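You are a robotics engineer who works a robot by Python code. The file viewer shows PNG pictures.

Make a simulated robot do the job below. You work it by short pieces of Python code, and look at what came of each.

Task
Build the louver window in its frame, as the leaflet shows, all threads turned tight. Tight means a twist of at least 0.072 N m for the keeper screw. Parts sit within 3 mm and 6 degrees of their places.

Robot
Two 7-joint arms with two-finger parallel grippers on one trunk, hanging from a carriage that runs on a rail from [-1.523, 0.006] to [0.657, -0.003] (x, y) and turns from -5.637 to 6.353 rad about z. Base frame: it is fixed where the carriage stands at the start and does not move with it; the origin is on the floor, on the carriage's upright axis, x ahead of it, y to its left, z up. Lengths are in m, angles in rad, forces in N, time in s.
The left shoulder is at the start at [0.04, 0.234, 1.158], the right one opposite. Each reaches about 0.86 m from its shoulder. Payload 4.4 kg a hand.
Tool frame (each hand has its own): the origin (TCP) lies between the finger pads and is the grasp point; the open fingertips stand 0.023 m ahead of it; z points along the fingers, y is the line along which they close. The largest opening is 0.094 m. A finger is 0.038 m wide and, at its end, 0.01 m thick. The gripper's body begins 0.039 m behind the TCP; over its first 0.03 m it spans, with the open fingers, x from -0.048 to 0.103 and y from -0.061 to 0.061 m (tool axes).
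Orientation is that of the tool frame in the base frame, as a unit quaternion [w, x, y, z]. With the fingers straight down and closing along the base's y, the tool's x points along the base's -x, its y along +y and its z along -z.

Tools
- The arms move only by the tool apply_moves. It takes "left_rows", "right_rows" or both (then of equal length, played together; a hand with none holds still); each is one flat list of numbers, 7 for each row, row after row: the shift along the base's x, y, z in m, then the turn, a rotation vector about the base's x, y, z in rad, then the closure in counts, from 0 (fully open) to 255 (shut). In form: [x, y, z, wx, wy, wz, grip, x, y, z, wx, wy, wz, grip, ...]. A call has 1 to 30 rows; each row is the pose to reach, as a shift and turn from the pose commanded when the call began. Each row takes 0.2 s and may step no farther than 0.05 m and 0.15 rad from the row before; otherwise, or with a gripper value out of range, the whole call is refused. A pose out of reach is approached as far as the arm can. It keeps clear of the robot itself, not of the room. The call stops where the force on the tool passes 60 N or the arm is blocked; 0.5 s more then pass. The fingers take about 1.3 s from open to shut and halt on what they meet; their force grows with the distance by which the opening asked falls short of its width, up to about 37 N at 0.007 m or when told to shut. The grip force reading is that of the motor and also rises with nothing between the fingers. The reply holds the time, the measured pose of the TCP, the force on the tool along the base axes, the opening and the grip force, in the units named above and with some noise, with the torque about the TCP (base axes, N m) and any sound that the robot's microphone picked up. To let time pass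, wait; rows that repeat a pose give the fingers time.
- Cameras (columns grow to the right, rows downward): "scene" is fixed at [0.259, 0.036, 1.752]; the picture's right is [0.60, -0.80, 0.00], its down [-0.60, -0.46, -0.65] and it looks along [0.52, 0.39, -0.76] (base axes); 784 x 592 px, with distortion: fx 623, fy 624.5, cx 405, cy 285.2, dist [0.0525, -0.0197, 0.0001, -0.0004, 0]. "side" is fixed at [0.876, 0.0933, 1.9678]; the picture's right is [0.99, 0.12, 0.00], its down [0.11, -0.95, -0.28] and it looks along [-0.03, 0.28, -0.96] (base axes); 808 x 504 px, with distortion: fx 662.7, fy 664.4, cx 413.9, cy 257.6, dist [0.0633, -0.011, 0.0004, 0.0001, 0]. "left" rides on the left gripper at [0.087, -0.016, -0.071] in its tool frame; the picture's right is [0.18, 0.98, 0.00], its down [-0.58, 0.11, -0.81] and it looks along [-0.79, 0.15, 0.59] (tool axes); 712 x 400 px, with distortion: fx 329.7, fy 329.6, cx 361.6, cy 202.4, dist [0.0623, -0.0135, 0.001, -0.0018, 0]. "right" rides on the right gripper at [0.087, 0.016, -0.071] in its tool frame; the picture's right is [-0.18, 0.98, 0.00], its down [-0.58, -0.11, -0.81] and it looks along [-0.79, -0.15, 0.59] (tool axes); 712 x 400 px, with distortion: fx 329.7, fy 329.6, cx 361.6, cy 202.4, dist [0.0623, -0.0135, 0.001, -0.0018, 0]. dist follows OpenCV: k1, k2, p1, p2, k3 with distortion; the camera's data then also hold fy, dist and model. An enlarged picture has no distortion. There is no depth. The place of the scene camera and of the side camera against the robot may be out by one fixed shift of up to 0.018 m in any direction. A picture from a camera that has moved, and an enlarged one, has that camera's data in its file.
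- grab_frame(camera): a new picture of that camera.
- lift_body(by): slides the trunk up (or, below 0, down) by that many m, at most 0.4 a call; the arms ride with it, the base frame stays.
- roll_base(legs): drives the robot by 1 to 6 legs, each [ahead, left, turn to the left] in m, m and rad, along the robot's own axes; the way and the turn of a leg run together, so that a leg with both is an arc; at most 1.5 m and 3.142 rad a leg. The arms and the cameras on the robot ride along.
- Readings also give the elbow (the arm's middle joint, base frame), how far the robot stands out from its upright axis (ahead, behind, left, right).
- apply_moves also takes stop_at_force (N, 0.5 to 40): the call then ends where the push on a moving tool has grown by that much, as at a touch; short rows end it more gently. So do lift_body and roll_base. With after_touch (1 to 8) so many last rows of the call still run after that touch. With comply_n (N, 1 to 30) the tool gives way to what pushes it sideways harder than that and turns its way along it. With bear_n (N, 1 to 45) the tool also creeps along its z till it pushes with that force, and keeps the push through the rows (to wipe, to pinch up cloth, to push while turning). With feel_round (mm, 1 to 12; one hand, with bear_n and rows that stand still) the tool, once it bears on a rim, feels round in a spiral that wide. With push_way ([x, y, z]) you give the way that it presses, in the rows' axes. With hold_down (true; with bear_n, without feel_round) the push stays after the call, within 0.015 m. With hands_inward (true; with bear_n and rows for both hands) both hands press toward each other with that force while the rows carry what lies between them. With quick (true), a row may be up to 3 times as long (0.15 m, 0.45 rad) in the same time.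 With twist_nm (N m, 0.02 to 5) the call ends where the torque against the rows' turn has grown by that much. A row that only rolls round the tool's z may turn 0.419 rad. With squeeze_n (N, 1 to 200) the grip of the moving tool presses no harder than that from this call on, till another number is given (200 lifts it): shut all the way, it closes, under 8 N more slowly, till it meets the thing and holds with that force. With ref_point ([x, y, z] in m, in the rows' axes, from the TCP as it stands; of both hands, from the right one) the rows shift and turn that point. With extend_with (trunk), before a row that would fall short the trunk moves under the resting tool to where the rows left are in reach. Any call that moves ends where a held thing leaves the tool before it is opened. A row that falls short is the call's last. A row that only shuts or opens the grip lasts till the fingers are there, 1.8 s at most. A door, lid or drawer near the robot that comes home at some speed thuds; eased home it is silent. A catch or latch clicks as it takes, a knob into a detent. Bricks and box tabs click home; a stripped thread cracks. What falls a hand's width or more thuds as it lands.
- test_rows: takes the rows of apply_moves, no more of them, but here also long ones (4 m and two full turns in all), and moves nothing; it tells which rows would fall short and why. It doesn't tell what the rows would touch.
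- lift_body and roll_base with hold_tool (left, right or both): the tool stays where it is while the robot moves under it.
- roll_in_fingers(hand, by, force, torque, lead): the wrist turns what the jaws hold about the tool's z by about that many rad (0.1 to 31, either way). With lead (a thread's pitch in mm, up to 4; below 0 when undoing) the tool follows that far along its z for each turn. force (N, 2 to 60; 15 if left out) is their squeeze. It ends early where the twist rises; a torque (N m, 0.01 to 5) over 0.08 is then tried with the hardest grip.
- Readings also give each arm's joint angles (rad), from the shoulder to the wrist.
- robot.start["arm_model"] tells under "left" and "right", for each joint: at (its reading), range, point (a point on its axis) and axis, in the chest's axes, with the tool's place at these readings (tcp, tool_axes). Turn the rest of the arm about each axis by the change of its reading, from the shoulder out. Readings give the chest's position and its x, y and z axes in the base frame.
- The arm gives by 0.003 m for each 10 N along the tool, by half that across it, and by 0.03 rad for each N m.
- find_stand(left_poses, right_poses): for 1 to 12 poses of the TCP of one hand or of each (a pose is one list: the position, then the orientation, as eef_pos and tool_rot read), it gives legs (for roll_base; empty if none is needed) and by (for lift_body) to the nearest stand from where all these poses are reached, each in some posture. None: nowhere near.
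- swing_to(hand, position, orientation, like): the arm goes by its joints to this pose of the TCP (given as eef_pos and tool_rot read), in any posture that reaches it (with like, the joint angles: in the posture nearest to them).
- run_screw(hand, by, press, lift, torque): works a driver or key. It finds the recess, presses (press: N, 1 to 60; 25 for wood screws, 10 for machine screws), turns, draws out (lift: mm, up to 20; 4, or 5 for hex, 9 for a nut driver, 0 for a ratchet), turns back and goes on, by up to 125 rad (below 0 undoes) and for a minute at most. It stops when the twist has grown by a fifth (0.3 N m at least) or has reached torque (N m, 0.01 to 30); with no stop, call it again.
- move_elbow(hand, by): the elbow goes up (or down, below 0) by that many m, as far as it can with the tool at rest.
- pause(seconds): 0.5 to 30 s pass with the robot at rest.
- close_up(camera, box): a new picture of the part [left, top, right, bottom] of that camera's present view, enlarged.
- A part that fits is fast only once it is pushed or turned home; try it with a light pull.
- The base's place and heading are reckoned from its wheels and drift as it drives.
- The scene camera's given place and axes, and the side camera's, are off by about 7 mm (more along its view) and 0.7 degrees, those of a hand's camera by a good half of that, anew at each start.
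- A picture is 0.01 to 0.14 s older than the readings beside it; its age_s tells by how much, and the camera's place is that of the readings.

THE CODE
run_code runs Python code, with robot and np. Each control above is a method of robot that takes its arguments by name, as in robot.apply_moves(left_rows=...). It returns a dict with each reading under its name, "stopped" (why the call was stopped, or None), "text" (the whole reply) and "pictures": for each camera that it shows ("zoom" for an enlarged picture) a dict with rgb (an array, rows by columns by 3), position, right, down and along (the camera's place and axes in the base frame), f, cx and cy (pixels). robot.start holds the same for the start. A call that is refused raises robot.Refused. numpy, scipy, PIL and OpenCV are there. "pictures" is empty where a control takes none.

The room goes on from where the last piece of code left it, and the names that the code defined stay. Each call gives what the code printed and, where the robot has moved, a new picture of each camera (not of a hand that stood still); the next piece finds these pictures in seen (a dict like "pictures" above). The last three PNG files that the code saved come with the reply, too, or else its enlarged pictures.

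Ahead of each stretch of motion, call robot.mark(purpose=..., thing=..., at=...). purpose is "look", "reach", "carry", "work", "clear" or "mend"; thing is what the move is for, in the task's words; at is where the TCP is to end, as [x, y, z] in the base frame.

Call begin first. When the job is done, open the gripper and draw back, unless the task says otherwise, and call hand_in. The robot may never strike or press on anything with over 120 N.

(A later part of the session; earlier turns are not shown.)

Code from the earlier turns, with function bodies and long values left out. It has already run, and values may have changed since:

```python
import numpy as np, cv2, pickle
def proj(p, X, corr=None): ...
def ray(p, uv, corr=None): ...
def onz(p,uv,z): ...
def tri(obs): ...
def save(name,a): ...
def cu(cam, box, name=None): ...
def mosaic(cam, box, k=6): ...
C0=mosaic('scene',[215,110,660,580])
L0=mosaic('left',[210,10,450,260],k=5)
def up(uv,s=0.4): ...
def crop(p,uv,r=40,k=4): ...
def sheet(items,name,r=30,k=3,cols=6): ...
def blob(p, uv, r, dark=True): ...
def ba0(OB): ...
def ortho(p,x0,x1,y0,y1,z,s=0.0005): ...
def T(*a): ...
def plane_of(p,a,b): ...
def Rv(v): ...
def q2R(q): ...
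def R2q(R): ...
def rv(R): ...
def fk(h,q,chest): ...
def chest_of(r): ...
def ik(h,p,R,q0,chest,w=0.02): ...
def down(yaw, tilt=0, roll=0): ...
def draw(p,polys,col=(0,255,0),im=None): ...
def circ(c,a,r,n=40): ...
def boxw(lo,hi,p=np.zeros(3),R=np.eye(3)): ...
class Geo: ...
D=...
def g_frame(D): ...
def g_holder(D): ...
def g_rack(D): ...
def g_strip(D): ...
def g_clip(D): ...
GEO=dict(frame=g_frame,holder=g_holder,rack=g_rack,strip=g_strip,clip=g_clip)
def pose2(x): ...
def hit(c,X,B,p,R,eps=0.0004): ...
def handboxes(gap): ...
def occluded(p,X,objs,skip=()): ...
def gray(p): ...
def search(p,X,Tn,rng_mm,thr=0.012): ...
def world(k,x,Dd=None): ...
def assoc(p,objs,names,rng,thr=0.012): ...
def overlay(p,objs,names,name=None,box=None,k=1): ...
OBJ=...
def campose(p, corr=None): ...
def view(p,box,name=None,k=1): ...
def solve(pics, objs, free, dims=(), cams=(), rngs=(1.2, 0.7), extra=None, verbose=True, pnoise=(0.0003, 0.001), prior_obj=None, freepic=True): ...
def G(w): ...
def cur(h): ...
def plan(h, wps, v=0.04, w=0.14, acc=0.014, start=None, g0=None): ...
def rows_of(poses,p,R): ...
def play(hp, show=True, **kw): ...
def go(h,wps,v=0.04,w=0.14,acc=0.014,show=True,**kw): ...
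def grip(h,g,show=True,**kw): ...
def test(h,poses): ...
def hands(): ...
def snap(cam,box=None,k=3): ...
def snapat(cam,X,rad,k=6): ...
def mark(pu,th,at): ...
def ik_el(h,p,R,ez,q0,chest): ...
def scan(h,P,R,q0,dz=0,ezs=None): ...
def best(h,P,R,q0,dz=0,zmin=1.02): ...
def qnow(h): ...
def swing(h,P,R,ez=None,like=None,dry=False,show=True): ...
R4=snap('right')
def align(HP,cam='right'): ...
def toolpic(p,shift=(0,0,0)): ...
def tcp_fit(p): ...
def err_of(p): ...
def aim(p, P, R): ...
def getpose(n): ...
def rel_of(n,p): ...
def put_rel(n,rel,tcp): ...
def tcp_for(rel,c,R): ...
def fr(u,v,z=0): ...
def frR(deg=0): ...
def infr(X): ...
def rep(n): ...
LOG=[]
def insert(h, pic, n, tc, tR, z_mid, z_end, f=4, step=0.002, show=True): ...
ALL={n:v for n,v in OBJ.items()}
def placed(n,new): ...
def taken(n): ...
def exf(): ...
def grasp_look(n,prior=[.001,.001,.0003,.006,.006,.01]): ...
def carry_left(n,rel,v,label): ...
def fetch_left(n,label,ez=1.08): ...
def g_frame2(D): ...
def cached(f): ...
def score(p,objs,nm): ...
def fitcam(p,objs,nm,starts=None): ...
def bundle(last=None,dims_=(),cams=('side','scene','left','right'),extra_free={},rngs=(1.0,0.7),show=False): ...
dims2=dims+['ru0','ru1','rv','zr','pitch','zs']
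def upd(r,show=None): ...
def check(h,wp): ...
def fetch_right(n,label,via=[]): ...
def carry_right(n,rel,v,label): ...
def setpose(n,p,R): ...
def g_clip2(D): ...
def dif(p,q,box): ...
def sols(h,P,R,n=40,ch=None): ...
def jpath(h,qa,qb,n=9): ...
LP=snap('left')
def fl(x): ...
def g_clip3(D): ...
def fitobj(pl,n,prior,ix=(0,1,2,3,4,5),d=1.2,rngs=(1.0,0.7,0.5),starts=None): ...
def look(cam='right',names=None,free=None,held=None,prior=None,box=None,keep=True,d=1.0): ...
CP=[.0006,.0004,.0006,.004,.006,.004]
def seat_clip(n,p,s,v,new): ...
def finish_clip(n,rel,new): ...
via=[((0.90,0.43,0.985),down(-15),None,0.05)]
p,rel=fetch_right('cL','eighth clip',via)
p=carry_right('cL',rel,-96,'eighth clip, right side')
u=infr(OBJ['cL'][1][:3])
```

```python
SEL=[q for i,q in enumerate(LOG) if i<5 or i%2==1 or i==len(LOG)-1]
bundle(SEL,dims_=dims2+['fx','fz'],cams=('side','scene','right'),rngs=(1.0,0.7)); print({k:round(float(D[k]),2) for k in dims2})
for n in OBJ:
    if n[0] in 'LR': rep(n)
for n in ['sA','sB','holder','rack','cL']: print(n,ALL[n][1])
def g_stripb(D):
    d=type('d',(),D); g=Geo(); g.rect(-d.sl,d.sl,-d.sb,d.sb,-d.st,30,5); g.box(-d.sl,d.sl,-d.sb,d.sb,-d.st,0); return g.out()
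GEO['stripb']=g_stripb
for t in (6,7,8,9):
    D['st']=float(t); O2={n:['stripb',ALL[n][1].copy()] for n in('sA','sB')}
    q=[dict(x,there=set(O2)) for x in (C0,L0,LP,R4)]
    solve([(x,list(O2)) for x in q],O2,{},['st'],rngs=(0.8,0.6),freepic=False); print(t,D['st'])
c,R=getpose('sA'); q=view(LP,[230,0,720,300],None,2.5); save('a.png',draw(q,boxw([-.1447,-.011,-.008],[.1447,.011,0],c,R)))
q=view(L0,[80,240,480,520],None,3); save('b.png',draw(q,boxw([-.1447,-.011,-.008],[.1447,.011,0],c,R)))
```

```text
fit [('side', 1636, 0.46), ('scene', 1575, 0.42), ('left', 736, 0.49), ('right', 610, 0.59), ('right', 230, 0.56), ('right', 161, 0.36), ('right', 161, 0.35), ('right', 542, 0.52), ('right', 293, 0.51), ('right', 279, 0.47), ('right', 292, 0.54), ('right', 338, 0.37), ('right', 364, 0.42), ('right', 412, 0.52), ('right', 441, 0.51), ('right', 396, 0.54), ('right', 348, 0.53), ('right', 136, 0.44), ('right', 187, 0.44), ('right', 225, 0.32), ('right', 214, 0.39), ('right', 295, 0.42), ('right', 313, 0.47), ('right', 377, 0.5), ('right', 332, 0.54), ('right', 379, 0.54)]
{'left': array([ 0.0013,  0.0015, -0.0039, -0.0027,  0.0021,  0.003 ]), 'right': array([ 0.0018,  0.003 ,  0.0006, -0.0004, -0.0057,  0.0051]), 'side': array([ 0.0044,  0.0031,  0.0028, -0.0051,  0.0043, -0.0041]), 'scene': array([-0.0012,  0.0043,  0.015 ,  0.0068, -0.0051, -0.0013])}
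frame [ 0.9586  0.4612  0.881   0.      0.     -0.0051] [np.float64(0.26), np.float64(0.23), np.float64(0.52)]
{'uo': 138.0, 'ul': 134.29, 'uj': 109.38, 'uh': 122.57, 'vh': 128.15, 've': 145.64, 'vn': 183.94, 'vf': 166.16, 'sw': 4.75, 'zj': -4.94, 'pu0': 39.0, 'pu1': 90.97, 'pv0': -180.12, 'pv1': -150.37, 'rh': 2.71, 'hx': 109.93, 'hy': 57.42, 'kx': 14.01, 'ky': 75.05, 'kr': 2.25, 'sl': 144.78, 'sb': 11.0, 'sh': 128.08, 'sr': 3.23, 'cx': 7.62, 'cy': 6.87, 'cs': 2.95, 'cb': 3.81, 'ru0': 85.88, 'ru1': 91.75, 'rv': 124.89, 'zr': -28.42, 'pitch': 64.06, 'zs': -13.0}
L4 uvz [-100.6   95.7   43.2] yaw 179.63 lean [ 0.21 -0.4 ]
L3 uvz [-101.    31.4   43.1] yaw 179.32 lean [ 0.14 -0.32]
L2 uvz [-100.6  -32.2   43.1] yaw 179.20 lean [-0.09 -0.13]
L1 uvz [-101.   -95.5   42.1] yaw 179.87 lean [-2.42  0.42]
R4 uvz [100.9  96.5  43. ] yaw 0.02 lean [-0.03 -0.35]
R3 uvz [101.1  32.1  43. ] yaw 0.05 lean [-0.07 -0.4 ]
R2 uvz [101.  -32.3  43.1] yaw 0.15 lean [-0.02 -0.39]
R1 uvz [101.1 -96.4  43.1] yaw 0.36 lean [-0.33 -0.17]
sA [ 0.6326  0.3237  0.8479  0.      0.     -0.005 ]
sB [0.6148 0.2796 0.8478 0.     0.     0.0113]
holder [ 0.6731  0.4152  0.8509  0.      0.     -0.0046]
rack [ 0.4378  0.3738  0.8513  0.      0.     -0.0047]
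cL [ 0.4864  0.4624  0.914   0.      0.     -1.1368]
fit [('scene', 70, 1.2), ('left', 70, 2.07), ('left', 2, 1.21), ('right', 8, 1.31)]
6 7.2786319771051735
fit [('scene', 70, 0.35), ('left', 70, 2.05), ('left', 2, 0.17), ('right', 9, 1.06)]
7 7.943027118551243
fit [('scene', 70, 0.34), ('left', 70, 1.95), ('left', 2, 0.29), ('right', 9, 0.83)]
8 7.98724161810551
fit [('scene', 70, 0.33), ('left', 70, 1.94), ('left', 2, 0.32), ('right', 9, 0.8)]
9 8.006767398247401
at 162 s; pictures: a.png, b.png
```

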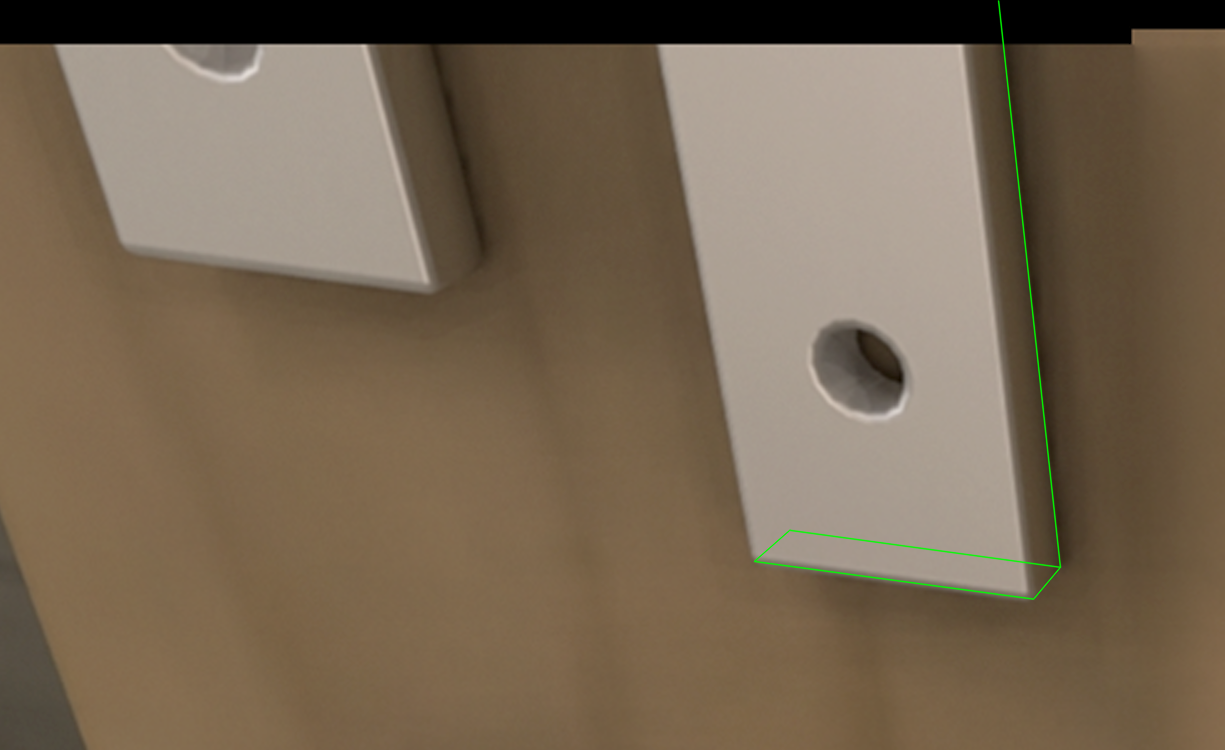

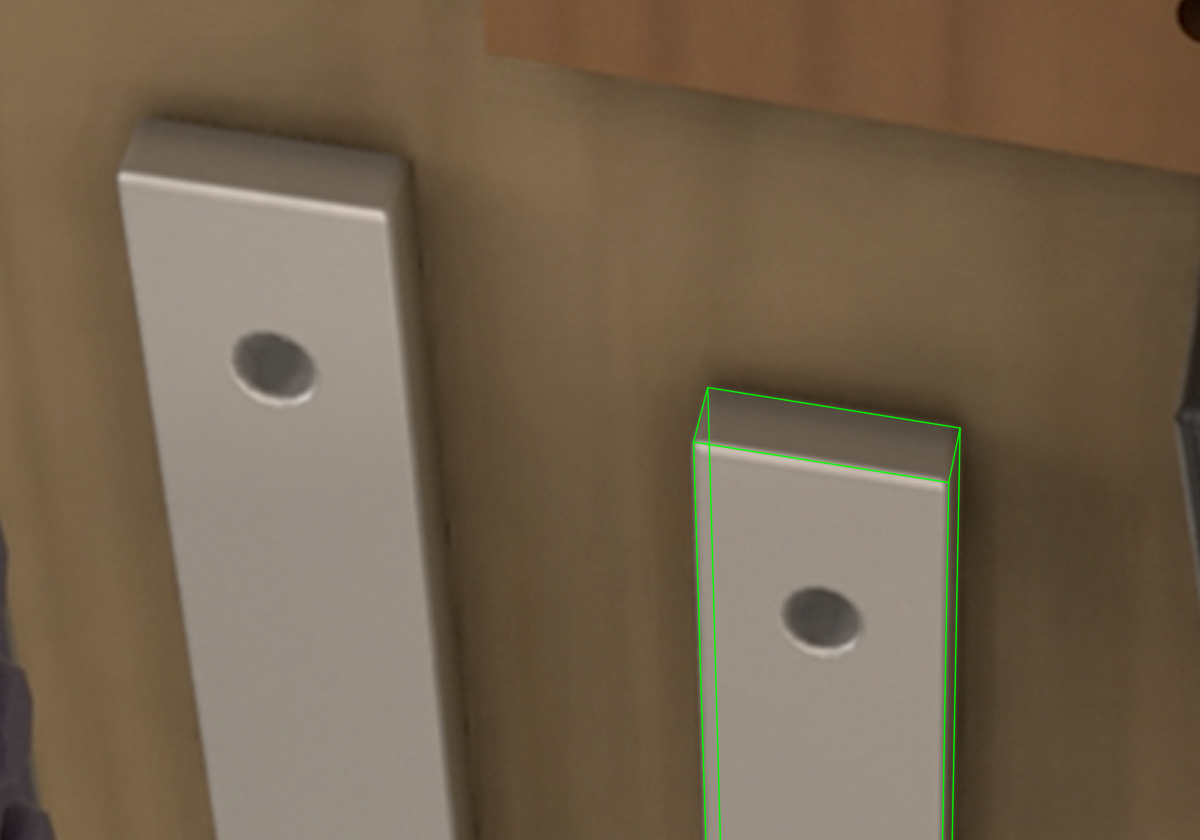

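```python
D['st']=8.; D.update(qx=-8.1,qp=54.,qy=32.5,qa=8.7,qb=7.6)
def g_holder2(D):
    P,Tn,B=g_holder(D); d=type('d',(),D); g=Geo()
    for i in range(4):
        for s in(-1,1):
            x=d.qx+(i-1.5)*d.qp; g.rect(x-d.qa,x+d.qa,s*d.qy-d.qb,s*d.qy+d.qb,0,4,4)
    a,b,c=g.out(); return np.vstack([P,a]),np.vstack([Tn,b]),B
GEO['holder']=cached(g_holder2)
SA=snap('side',[150,180,470,345],6); CA=snap('scene',[220,290,520,570],6)
solve([(SA,['holder']),(CA,['holder'])],OBJ,{},['qx','qp','qy','qa','qb'],rngs=(1.2,0.7,0.5)); print({k:round(D[k],2) for k in ['qx','qp','qy','qa','qb']})
for n in ['L1','L2','L3','L4']:
    setpose(n,fr(-100.9,(int(n[1])-2.5)*64,43),frR(180)); print(fitobj([SA,CA],n,[.001,.001,.0005,.01,.01,.02],d=0.7)[:2]); rep(n)
c,Rs=getpose('sB'); Rg=Rs@np.diag([1,-1,-1.]); Pg=c+[0,0,0.023-0.0045]
mark('reach','near keeper strip',Pg); p0,R0_=cur('right')
wp=[(p0+[0,0,0.055],R0_,None,0.018),((0.88,0.33,0.985),Rg,None,0.05),(Pg+[0.01,0,0.075],Rg,G(0.034),0.04),(Pg+[0,0,0.022],Rg,None,0,0.02)]; check('right',wp+[(Pg,Rg)])
r=go('right',wp,v=0.045)
p=look(); overlay(p,OBJ,list(OBJ),'a.png',k=0.75)
```

```text
fit [('side', 204, 0.25), ('scene', 204, 0.2)]
{'qx': np.float64(-7.96), 'qp': np.float64(54.03), 'qy': np.float64(32.49), 'qa': np.float64(8.6), 'qb': np.float64(7.58)}
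[np.float64(95.7), np.float64(95.6)]
L1 uvz [-100.   -95.6   43. ] yaw 179.65 lean [0.12 0.15]
[np.float64(83.4), np.float64(83.2)]
L2 uvz [-100.8  -32.    43. ] yaw 179.32 lean [-0.17 -0.15]
[np.float64(58.1), np.float64(57.6)]
L3 uvz [-101.2   31.6   43. ] yaw 179.70 lean [-0.51 -0.4 ]
[np.float64(1.0), np.float64(1.0)]
L4 uvz [-101.   96.   43.] yaw 179.98 lean [0.05 0.  ]
R t 165.2 p [0.6161 0.2815 0.8871] yaw 0.46 z [-0.004  0.002 -1.   ] F [-0.6, 0.0, 0.0] M [0.04, 0.01, -0.01] gap 0.0338 gf 0.0 q [ 0.72  0.21 -1.63  1.82  0.7  -1.56  0.04] el [0.94 0.28 1.08]
score 40 16 [] tcp err mm [-0.1 -0.2  0.5] [-2.9 -2.7  0.6]
at 165 s; pictures: scene, right, side, a.png
```

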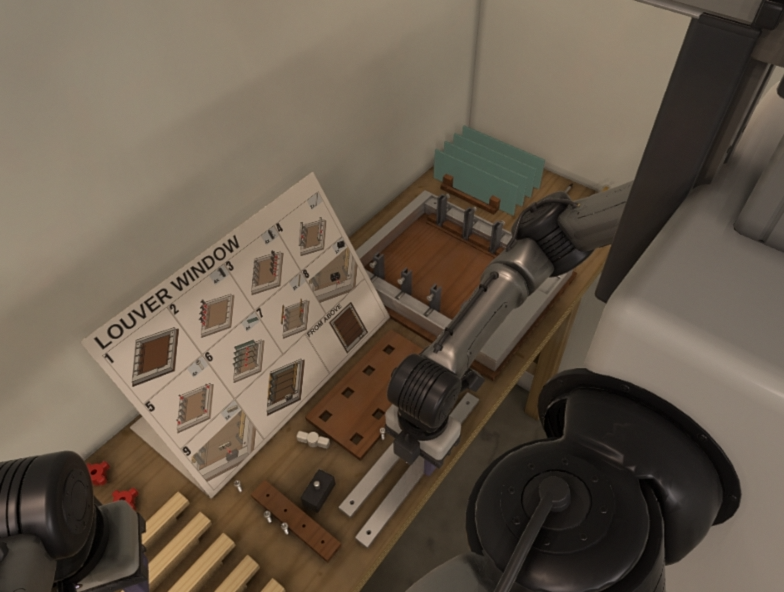

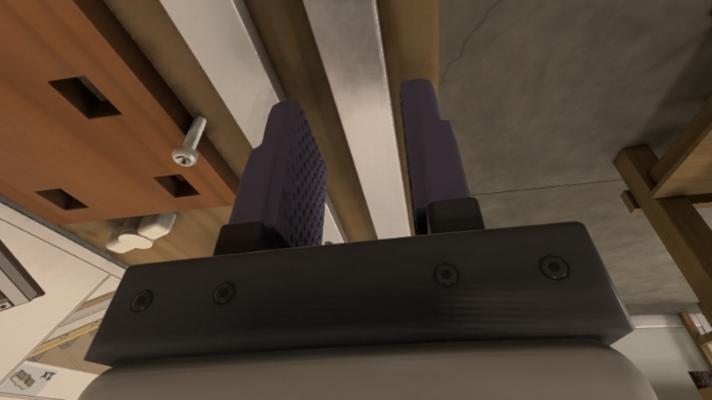

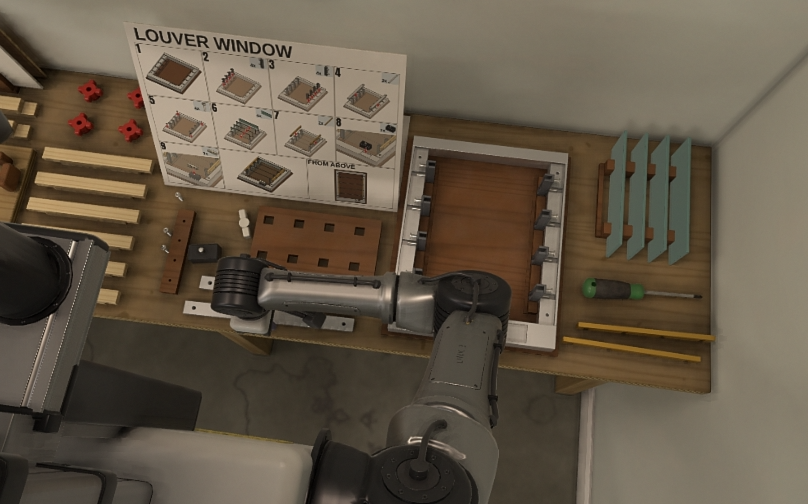

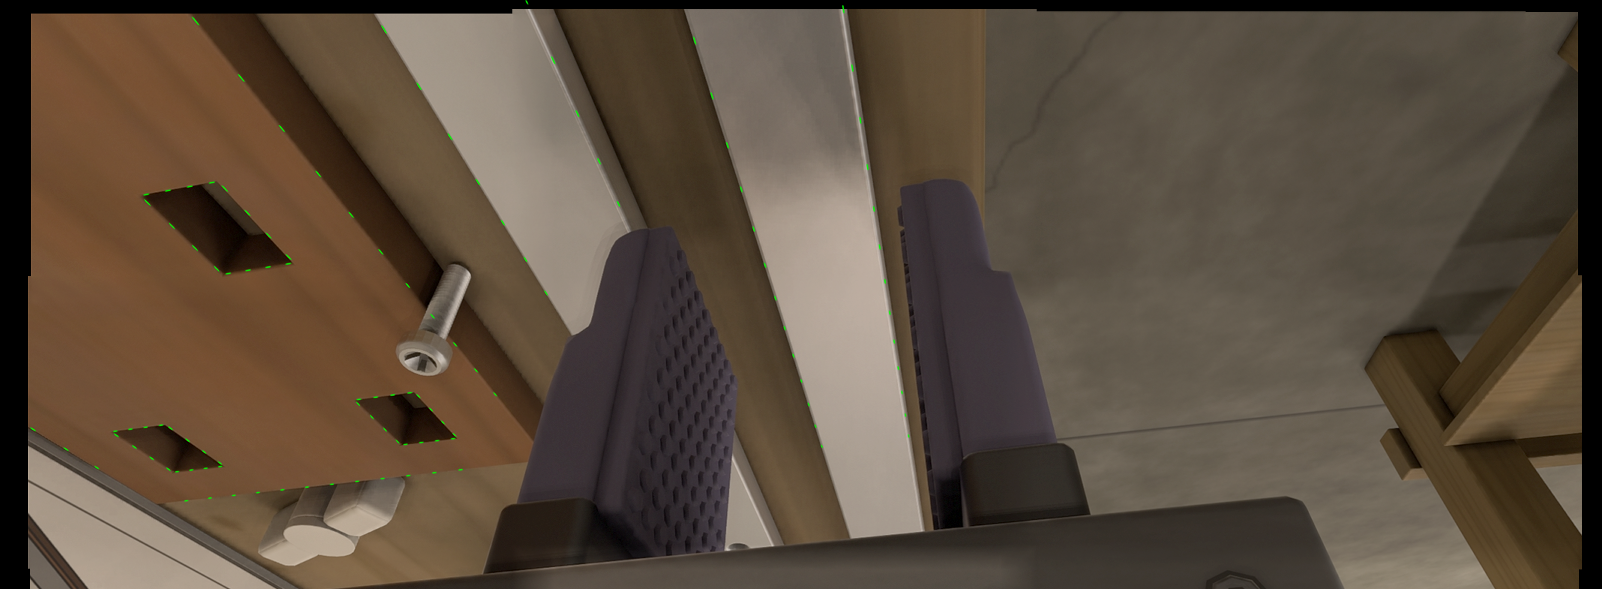

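```python
pSB=p
P,R=aim(p,Pg,Rg)
r=go('right',[(P,R,G(0.031))],v=0.012)
r=grip('right',255,squeeze_n=35)
p,rel=grasp_look('sB'); print(rel[0],rv(rel[1]@np.diag([1,-1,-1.])))
overlay(p,OBJ,list(OBJ),'a.png',k=0.75)
V=view(pSB,[490,330,690,530],'b.png',4)
```

```text
R t 166.3 p [0.6147 0.2788 0.8658] yaw 0.92 z [ 0.  0. -1.] F [-0.8, 0.0, -0.1] M [-0.02, 0.02, -0.01] gap 0.0311 gf 0.0 q [ 0.7   0.21 -1.65  1.77  0.68 -1.52  0.02] el [0.94 0.27 1.07]
R t 166.9 p [0.6146 0.2789 0.8659] yaw 0.80 z [ 0.  0. -1.] F [-0.3, 0.0, -0.5] M [-0.04, 0.0, 0.04] gap 0.0215 gf 36.7 q [ 0.7   0.21 -1.65  1.77  0.68 -1.52  0.02] el [0.94 0.27 1.07]
  stopped: None {'right_mean force': [-0.12, -0.21, 0.41]}
score 30 15 [] tcp err mm [0.3 0.4 0.1] [-0.8  1.1 -0.8]
in hand [-0.0001 -0.0003  0.0181] [-0.0008  0.     -0.0019]
[-0.0001 -0.      0.0181] [0.     0.0011 0.    ]
at 167 s; pictures: scene, right, side, a.png, b.png
```

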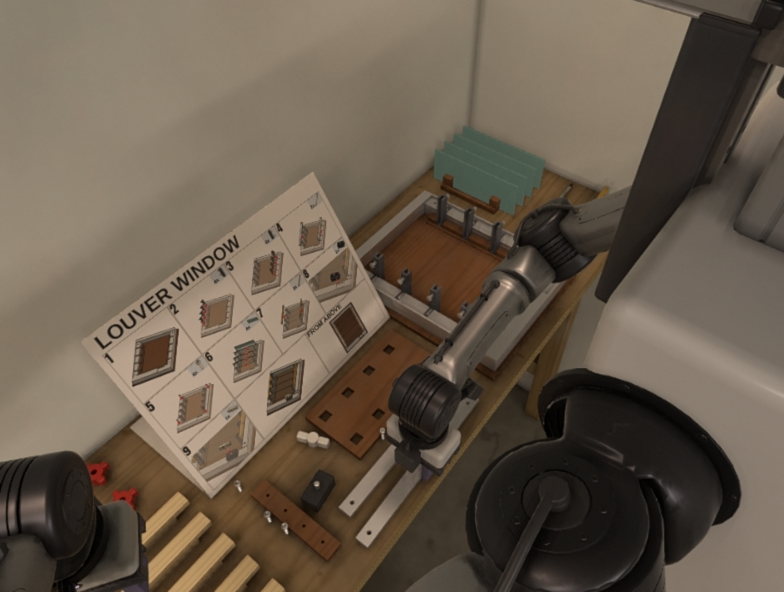

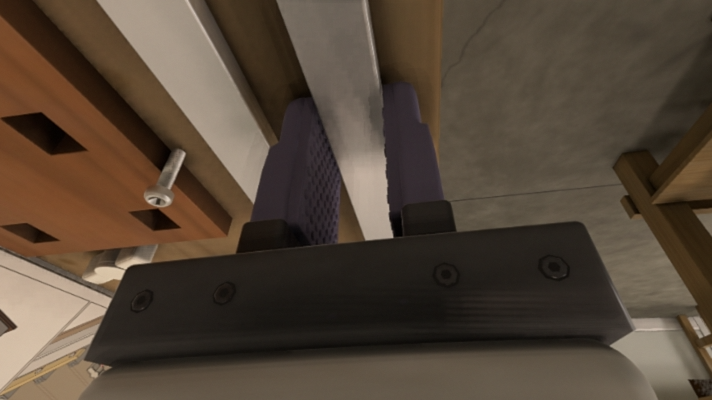

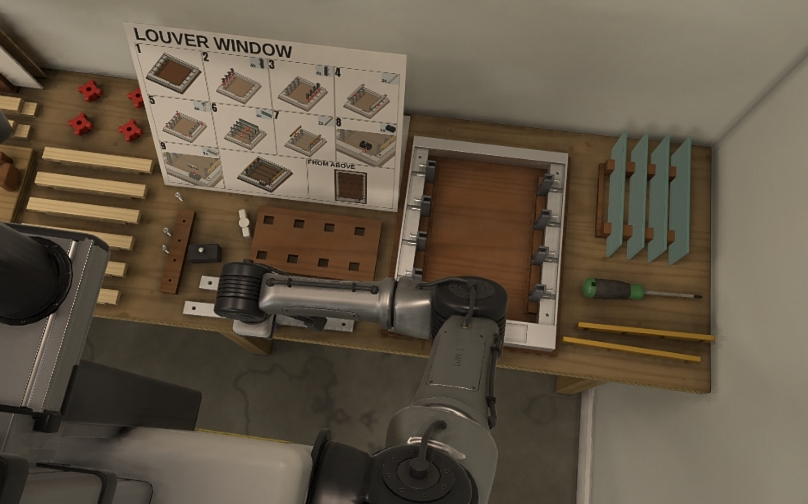

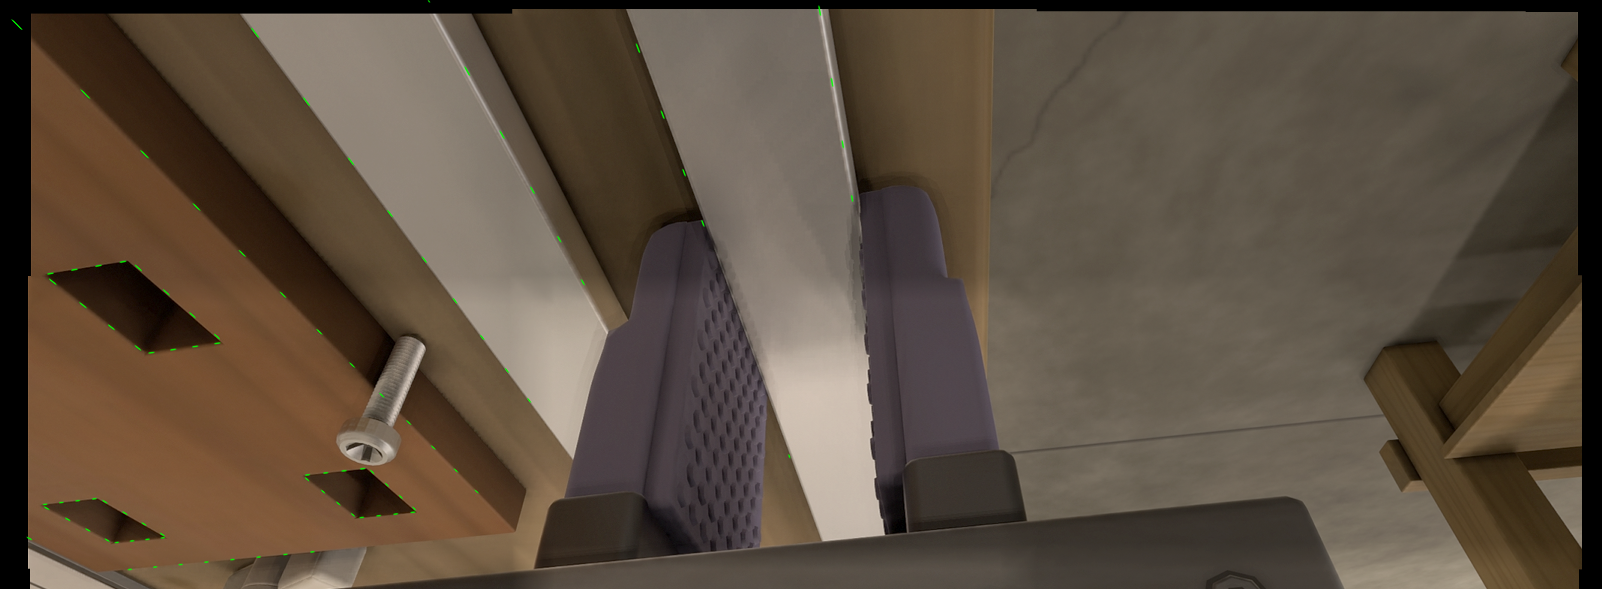

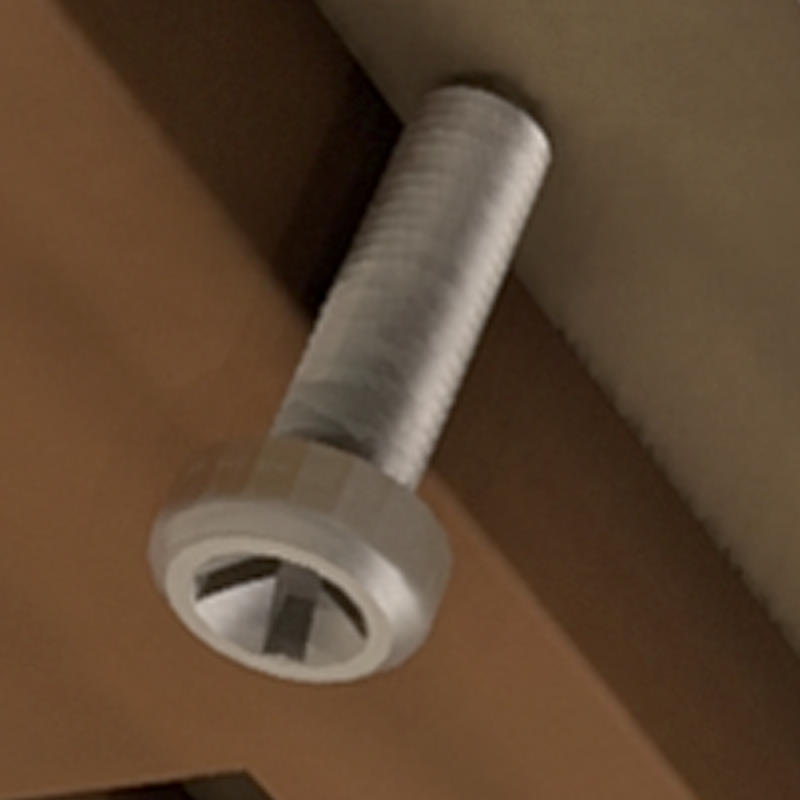

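```python
relS=rel
P,R=tcp_for(rel,fr(-131,0,62),frR(-90)); p0,R0_=cur('right'); print(P)
mark('carry','keeper strip, left jamb',tcp_for(rel,fr(-122.5,0,4.5),frR(-90))[0])
wp=[(p0+[0,0,0.07],R0_,None,0.03,0.025),((0.76,0.305,0.972),down(-50),None,0.04),((P[0],0.365,0.972),R,None,0.03),(P,R,None,0,0.025)]; check('right',wp)
r=go('right',wp,v=0.035,w=0.12,acc=0.01); assert not r['stopped']
p=look(held=('sB',rel),free={'sB':[0,2,3,4,5]},prior=[.0005,.0003,.0005,.008,.008,.006],d=0.5); rep('sB')
overlay(p,OBJ,list(OBJ),'a.png',k=0.75)
SS=snapat('side',[fr(-150,-160,40),fr(-100,165,60)],14); overlay(SS,OBJ,list(OBJ),'b.png')
```

```text
[0.8276 0.4618 0.9611]
R t 171.7 p [0.8273 0.4622 0.9632] yaw -90.16 z [-0.004  0.001 -1.   ] F [-0.6, -0.8, -1.0] M [0.01, 0.03, 0.02] gap 0.0214 gf 37.1 q [ 0.68  0.58 -1.02  1.78  0.87 -1.66  0.93] el [1.08 0.25 1.11]
score 104 44 [8.1, 8.0, 7.8] tcp err mm [ 0.2  0.  -1.1] [ 1.6  0.4 -0.4]
sB uvz [-131.2    0.5   62.9] yaw -89.96 lean [ 0.27 -0.15]
at 172 s; pictures: scene, right, side, a.png, b.png
```

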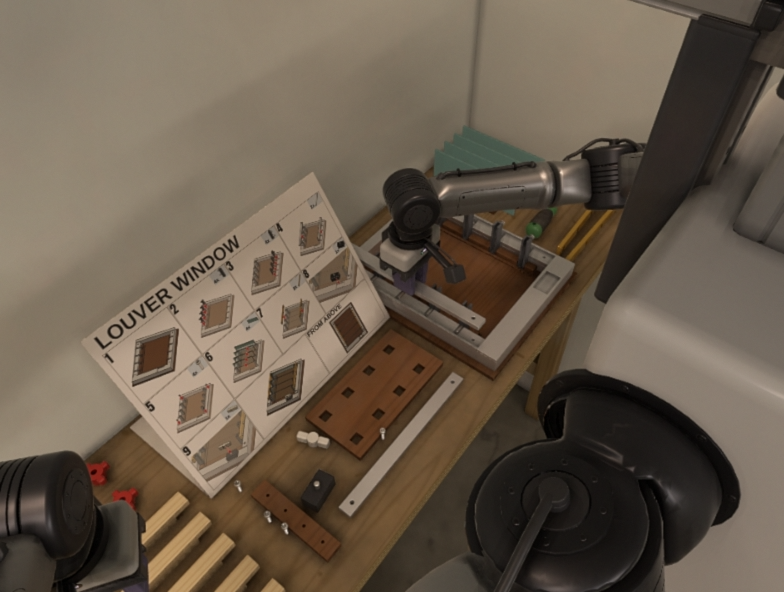

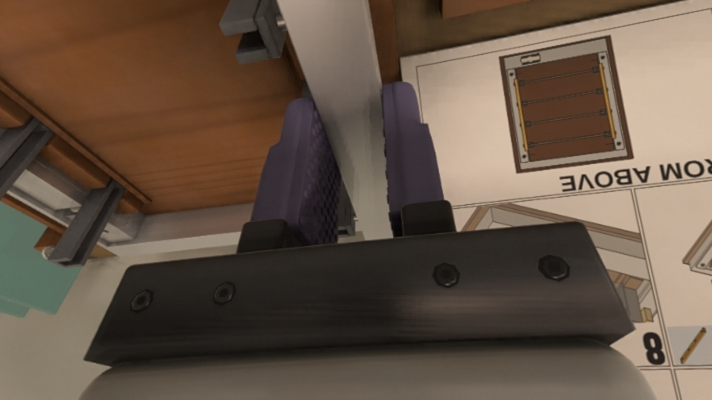

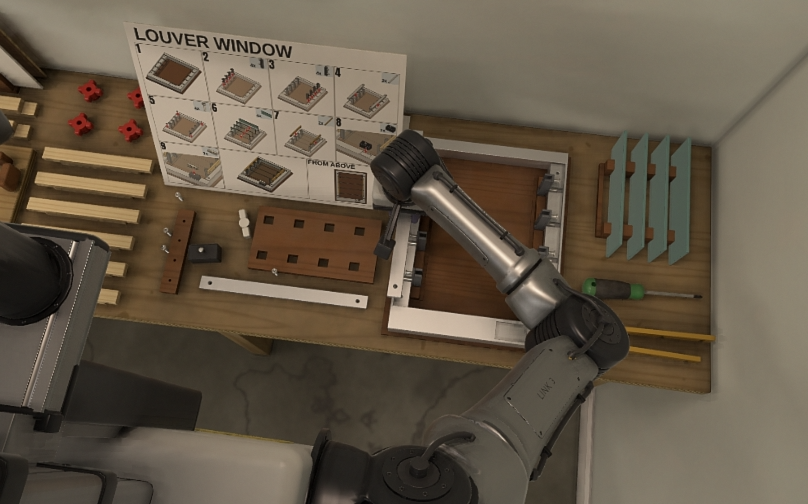

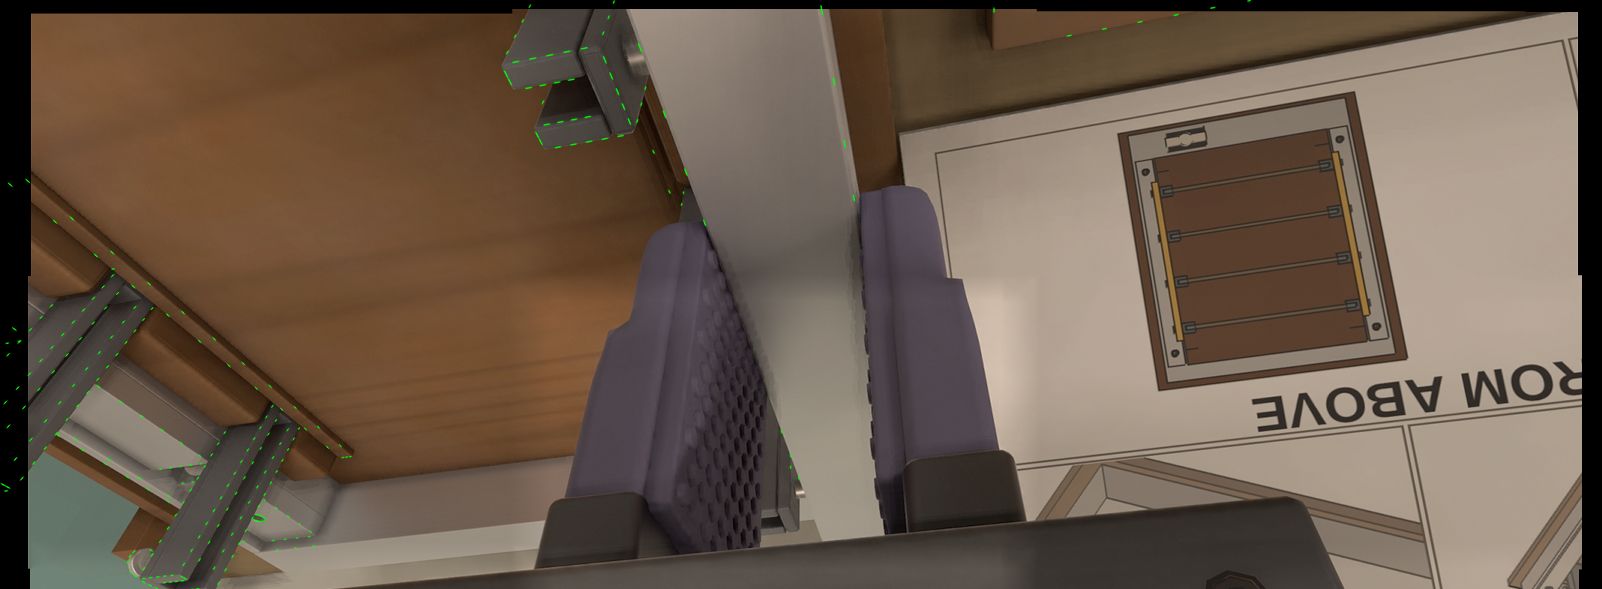

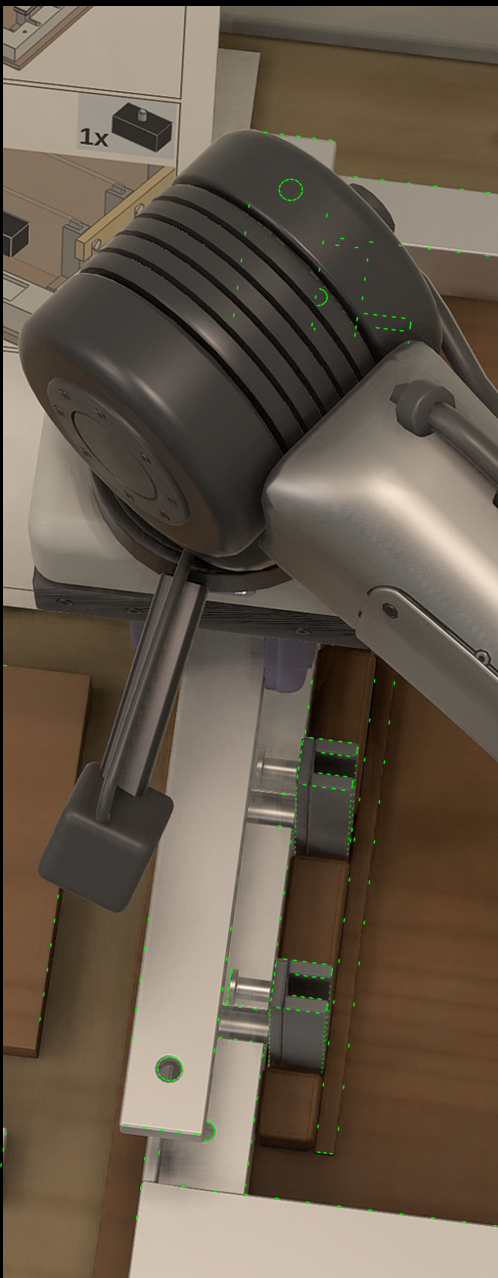

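```python
def via_pose(pic,rel,u,v,z,deg): return aim(pic,*tcp_for(rel,fr(u,v,z),frR(deg)))
rel=rel_of('sB',p); print(rel[0],rv(rel[1]@np.diag([1,-1,-1.])))
rel=(relS[0],relS[1])
a,R=via_pose(p,rel,-134.6,0,50,-90); b,_=via_pose(p,rel,-134.6,0,19,-90); c,_=via_pose(p,rel,-122.5,0,15,-90); d_,_=via_pose(p,rel,-122.5,0,10.5,-90)
r=go('right',[(a,R,None,0.003),(b,R,None,0.004),(c,R,None,0.003),(d_,R,None)],v=0.005,stop_at_force=4)
def strip_look(n,rel,s):
    p=look(held=(n,rel)); rep(n)
    SS=snapat('side',[fr(s*150,-160,0),fr(s*100,-50,40)],14); CS=snapat('scene',[fr(s*150,-160,0),fr(s*100,-160,0),fr(s*100,-50,40),fr(s*150,-50,0)],10)
    x0=OBJ[n][1].copy(); fitobj([p,SS,CS],n,[.0005,.0005,.0005,.004,.004,.004],d=0.5); p['there'].discard(n); rep(n)
    c,R=getpose(n); print('holes',[infr(c+R[:,0]*k*0.128).round(1) for k in(-1,1)])
    overlay(SS,OBJ,list(OBJ),'b.png',k=1.3); overlay(CS,OBJ,list(OBJ),'c.png',k=1.3); overlay(p,OBJ,list(OBJ),'a.png',k=0.6); return p
p=strip_look('sB',rel,-1)
```

```text
[-0.0001 -0.      0.0182] [-0.0001  0.0004  0.0012]
R t 174.8 p [0.8367 0.461  0.91  ] yaw -90.16 z [-0.001  0.001 -1.   ] F [-0.6, -0.8, -0.1] M [-0.04, -0.01, -0.03] gap 0.0214 gf 37.6 q [ 0.62  0.57 -1.05  1.67  0.81 -1.55  0.88] el [1.07 0.23 1.1 ]
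score 56 32 [] tcp err mm [ 0.1 -0.6 -1. ] [ 0.3  3.  -0.1]
sB uvz [-121.9   -1.3    9.9] yaw -89.88 lean [ 0.25 -0.03]
sB uvz [-121.8   -1.6    9.9] yaw -89.95 lean [0.21 0.01]
holes [array([-121.9,  126.4,    9.8]), array([-121.7, -129.6,    9.9])]
at 175 s; pictures: scene, right, side, b.png, c.png, a.png
```

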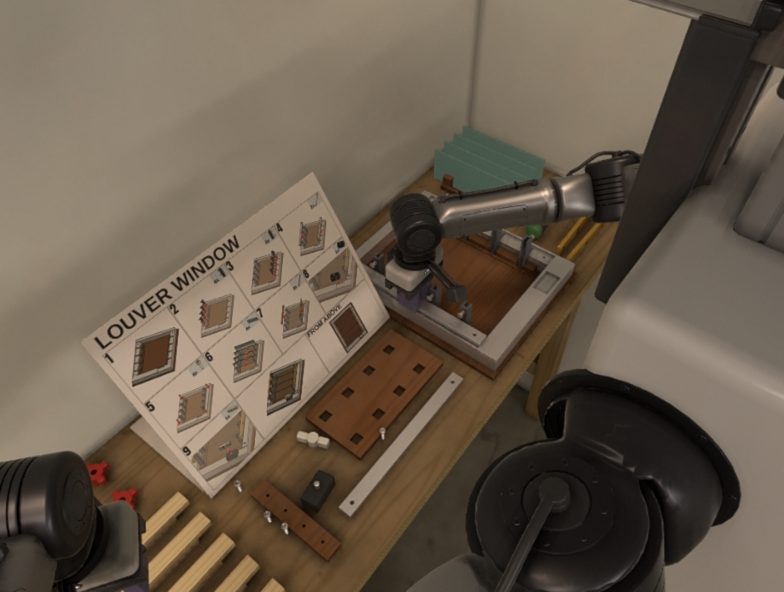

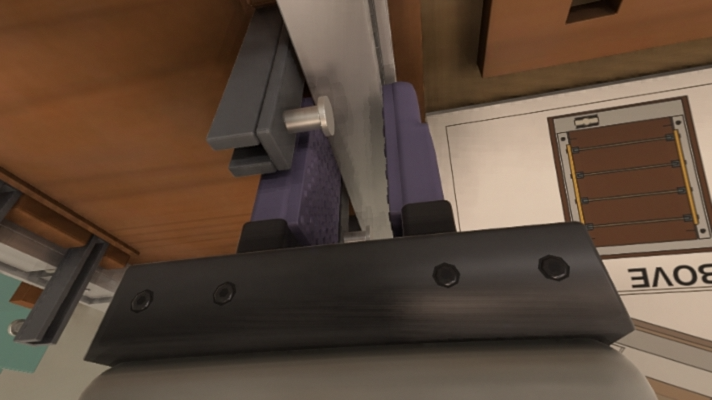

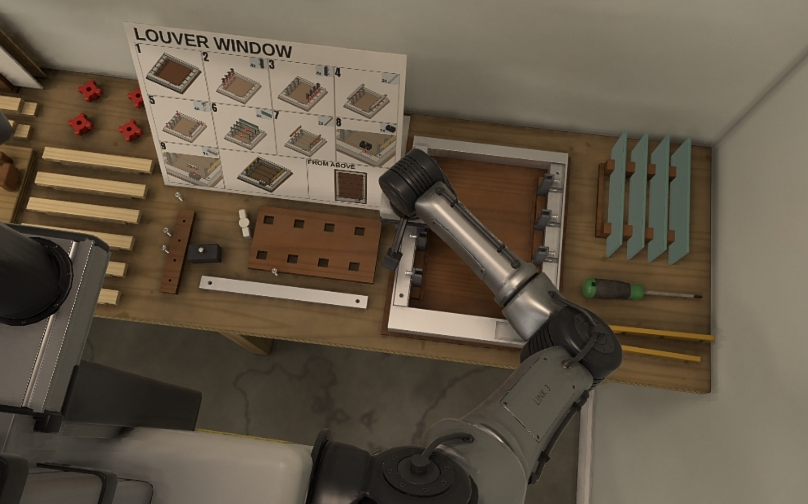

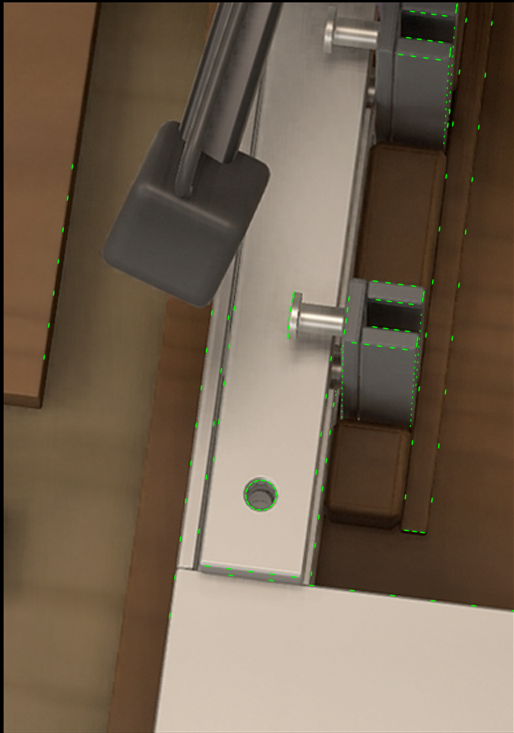

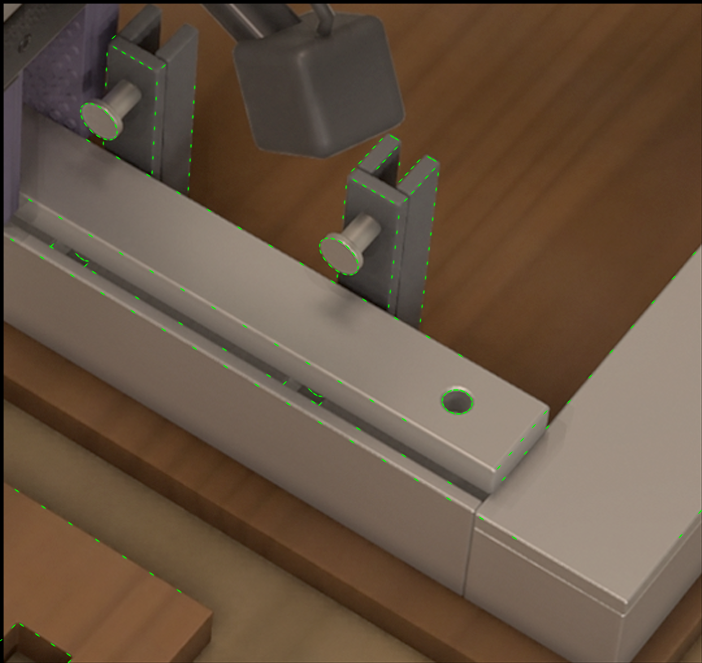

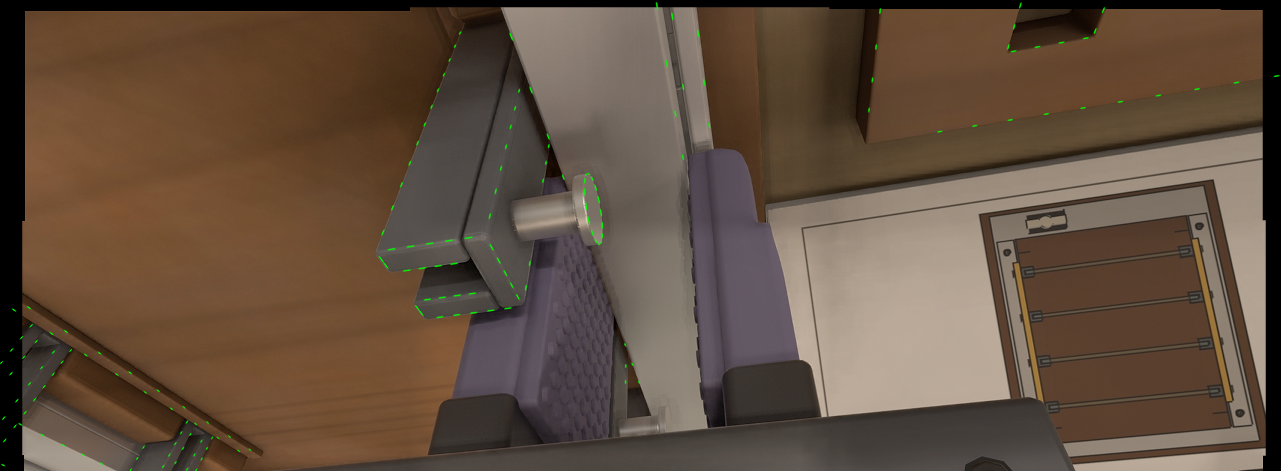

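```python
SS=snapat('side',[fr(-140,-155,0),fr(-105,-110,10)],6); CS=snapat('scene',[fr(-140,-155,0),fr(-105,-155,0),fr(-105,-110,10),fr(-140,-110,0)],6)
def gapview(SS,CS):
    return view(SS,[0,0,SS['rgb'].shape[1],SS['rgb'].shape[0]],None,3),view(CS,[0,0,CS['rgb'].shape[1],CS['rgb'].shape[0]],None,3)
c,R=getpose('sB'); hp=c+R[:,0]*0.128
ob=[]
for q in (SS,CS):
    u,ab=blob(q,proj(q,hp),q['f']*0.0031/np.linalg.norm(hp-q['position'])); ob.append((q,u)); print(infr(onz(q,u,hp[2])),ab)
X,e=tri(ob); print(infr(X),e)
overlay(SS,OBJ,['sB','frame'],'a.png',k=3); overlay(CS,OBJ,['sB','frame'],'b.png',k=3)
```

```text
[-121.9027 -129.4907    9.8906] (25.259233474731445, 26.1203670501709)
[-121.8678 -129.7325    9.8906] (17.991134643554688, 24.480304718017578)
[-121.8812 -129.6149    9.9077] [0.0001 0.0001]
at 175 s; pictures: a.png, b.png
```

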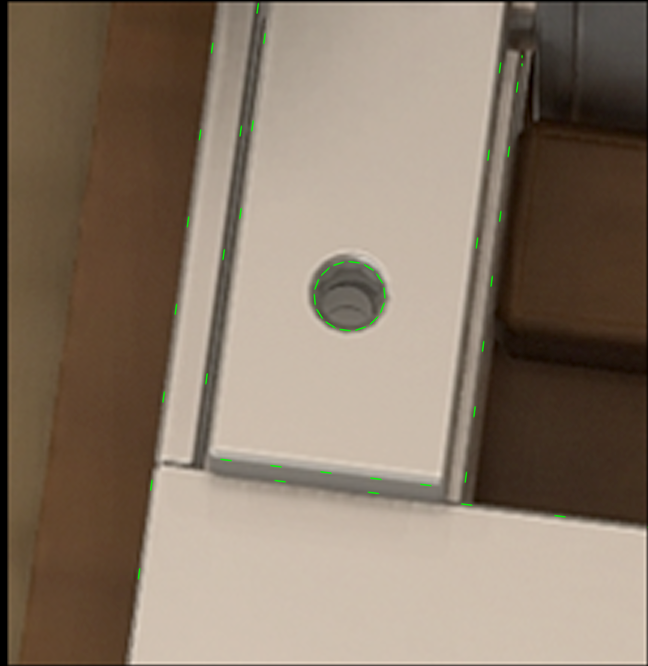

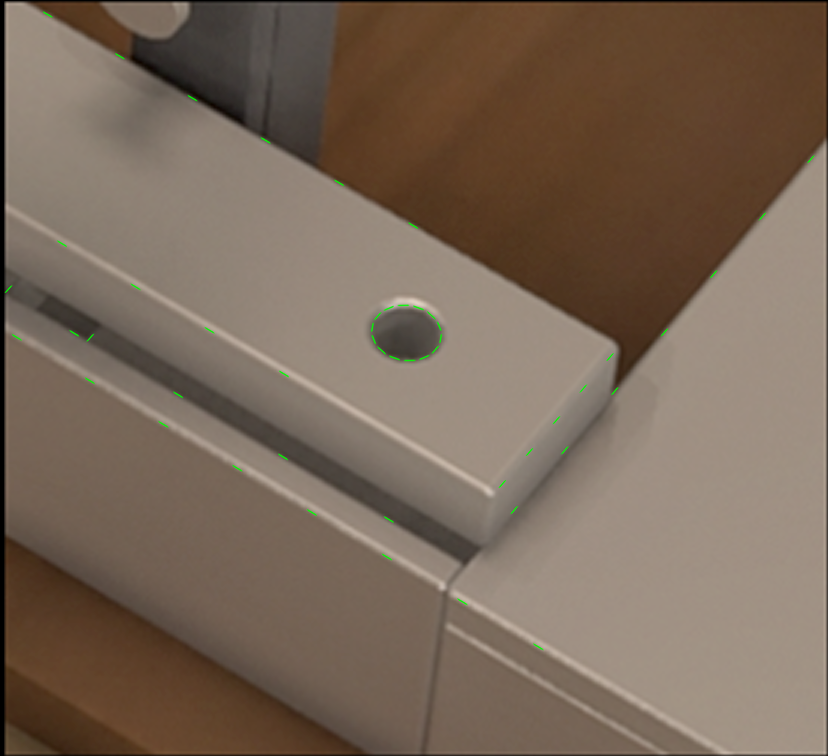

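```python
rel=rel_of('sB',p)
r,rel=insert('right',p,'sB',fr(-122.45,-0.25,5.2),frR(-90),0.0045,0.0,f=3,step=0.001)
p=strip_look('sB',rel,-1)
```

```text
R t 176.4 p [0.8364 0.4632 0.9087] yaw -90.65 z [ 0.01   0.001 -1.   ] F [-0.6, -0.1, -0.4] M [0.03, -0.02, -0.05] gap 0.0214 gf 37.6 q [ 0.63  0.56 -1.05  1.66  0.8  -1.56  0.89] el [1.07 0.24 1.1 ]
  stopped: stopped in row 6 (right hand): the force on the tool changed by as much as was asked {}
score 60 20 [] tcp err mm [-1.  -0.3 -0.4] [-0.   2.4 -0.3]
sB uvz [-123.1    0.9    9.2] yaw -90.45 lean [-0.47  0.03]
sB uvz [-122.9    0.9    8.7] yaw -90.44 lean [-0.52  0.07]
holes [array([-121.9,  128.9,    8.6]), array([-123.9, -127.1,    8.9])]
at 176 s; pictures: scene, side, b.png, c.png, a.png
```

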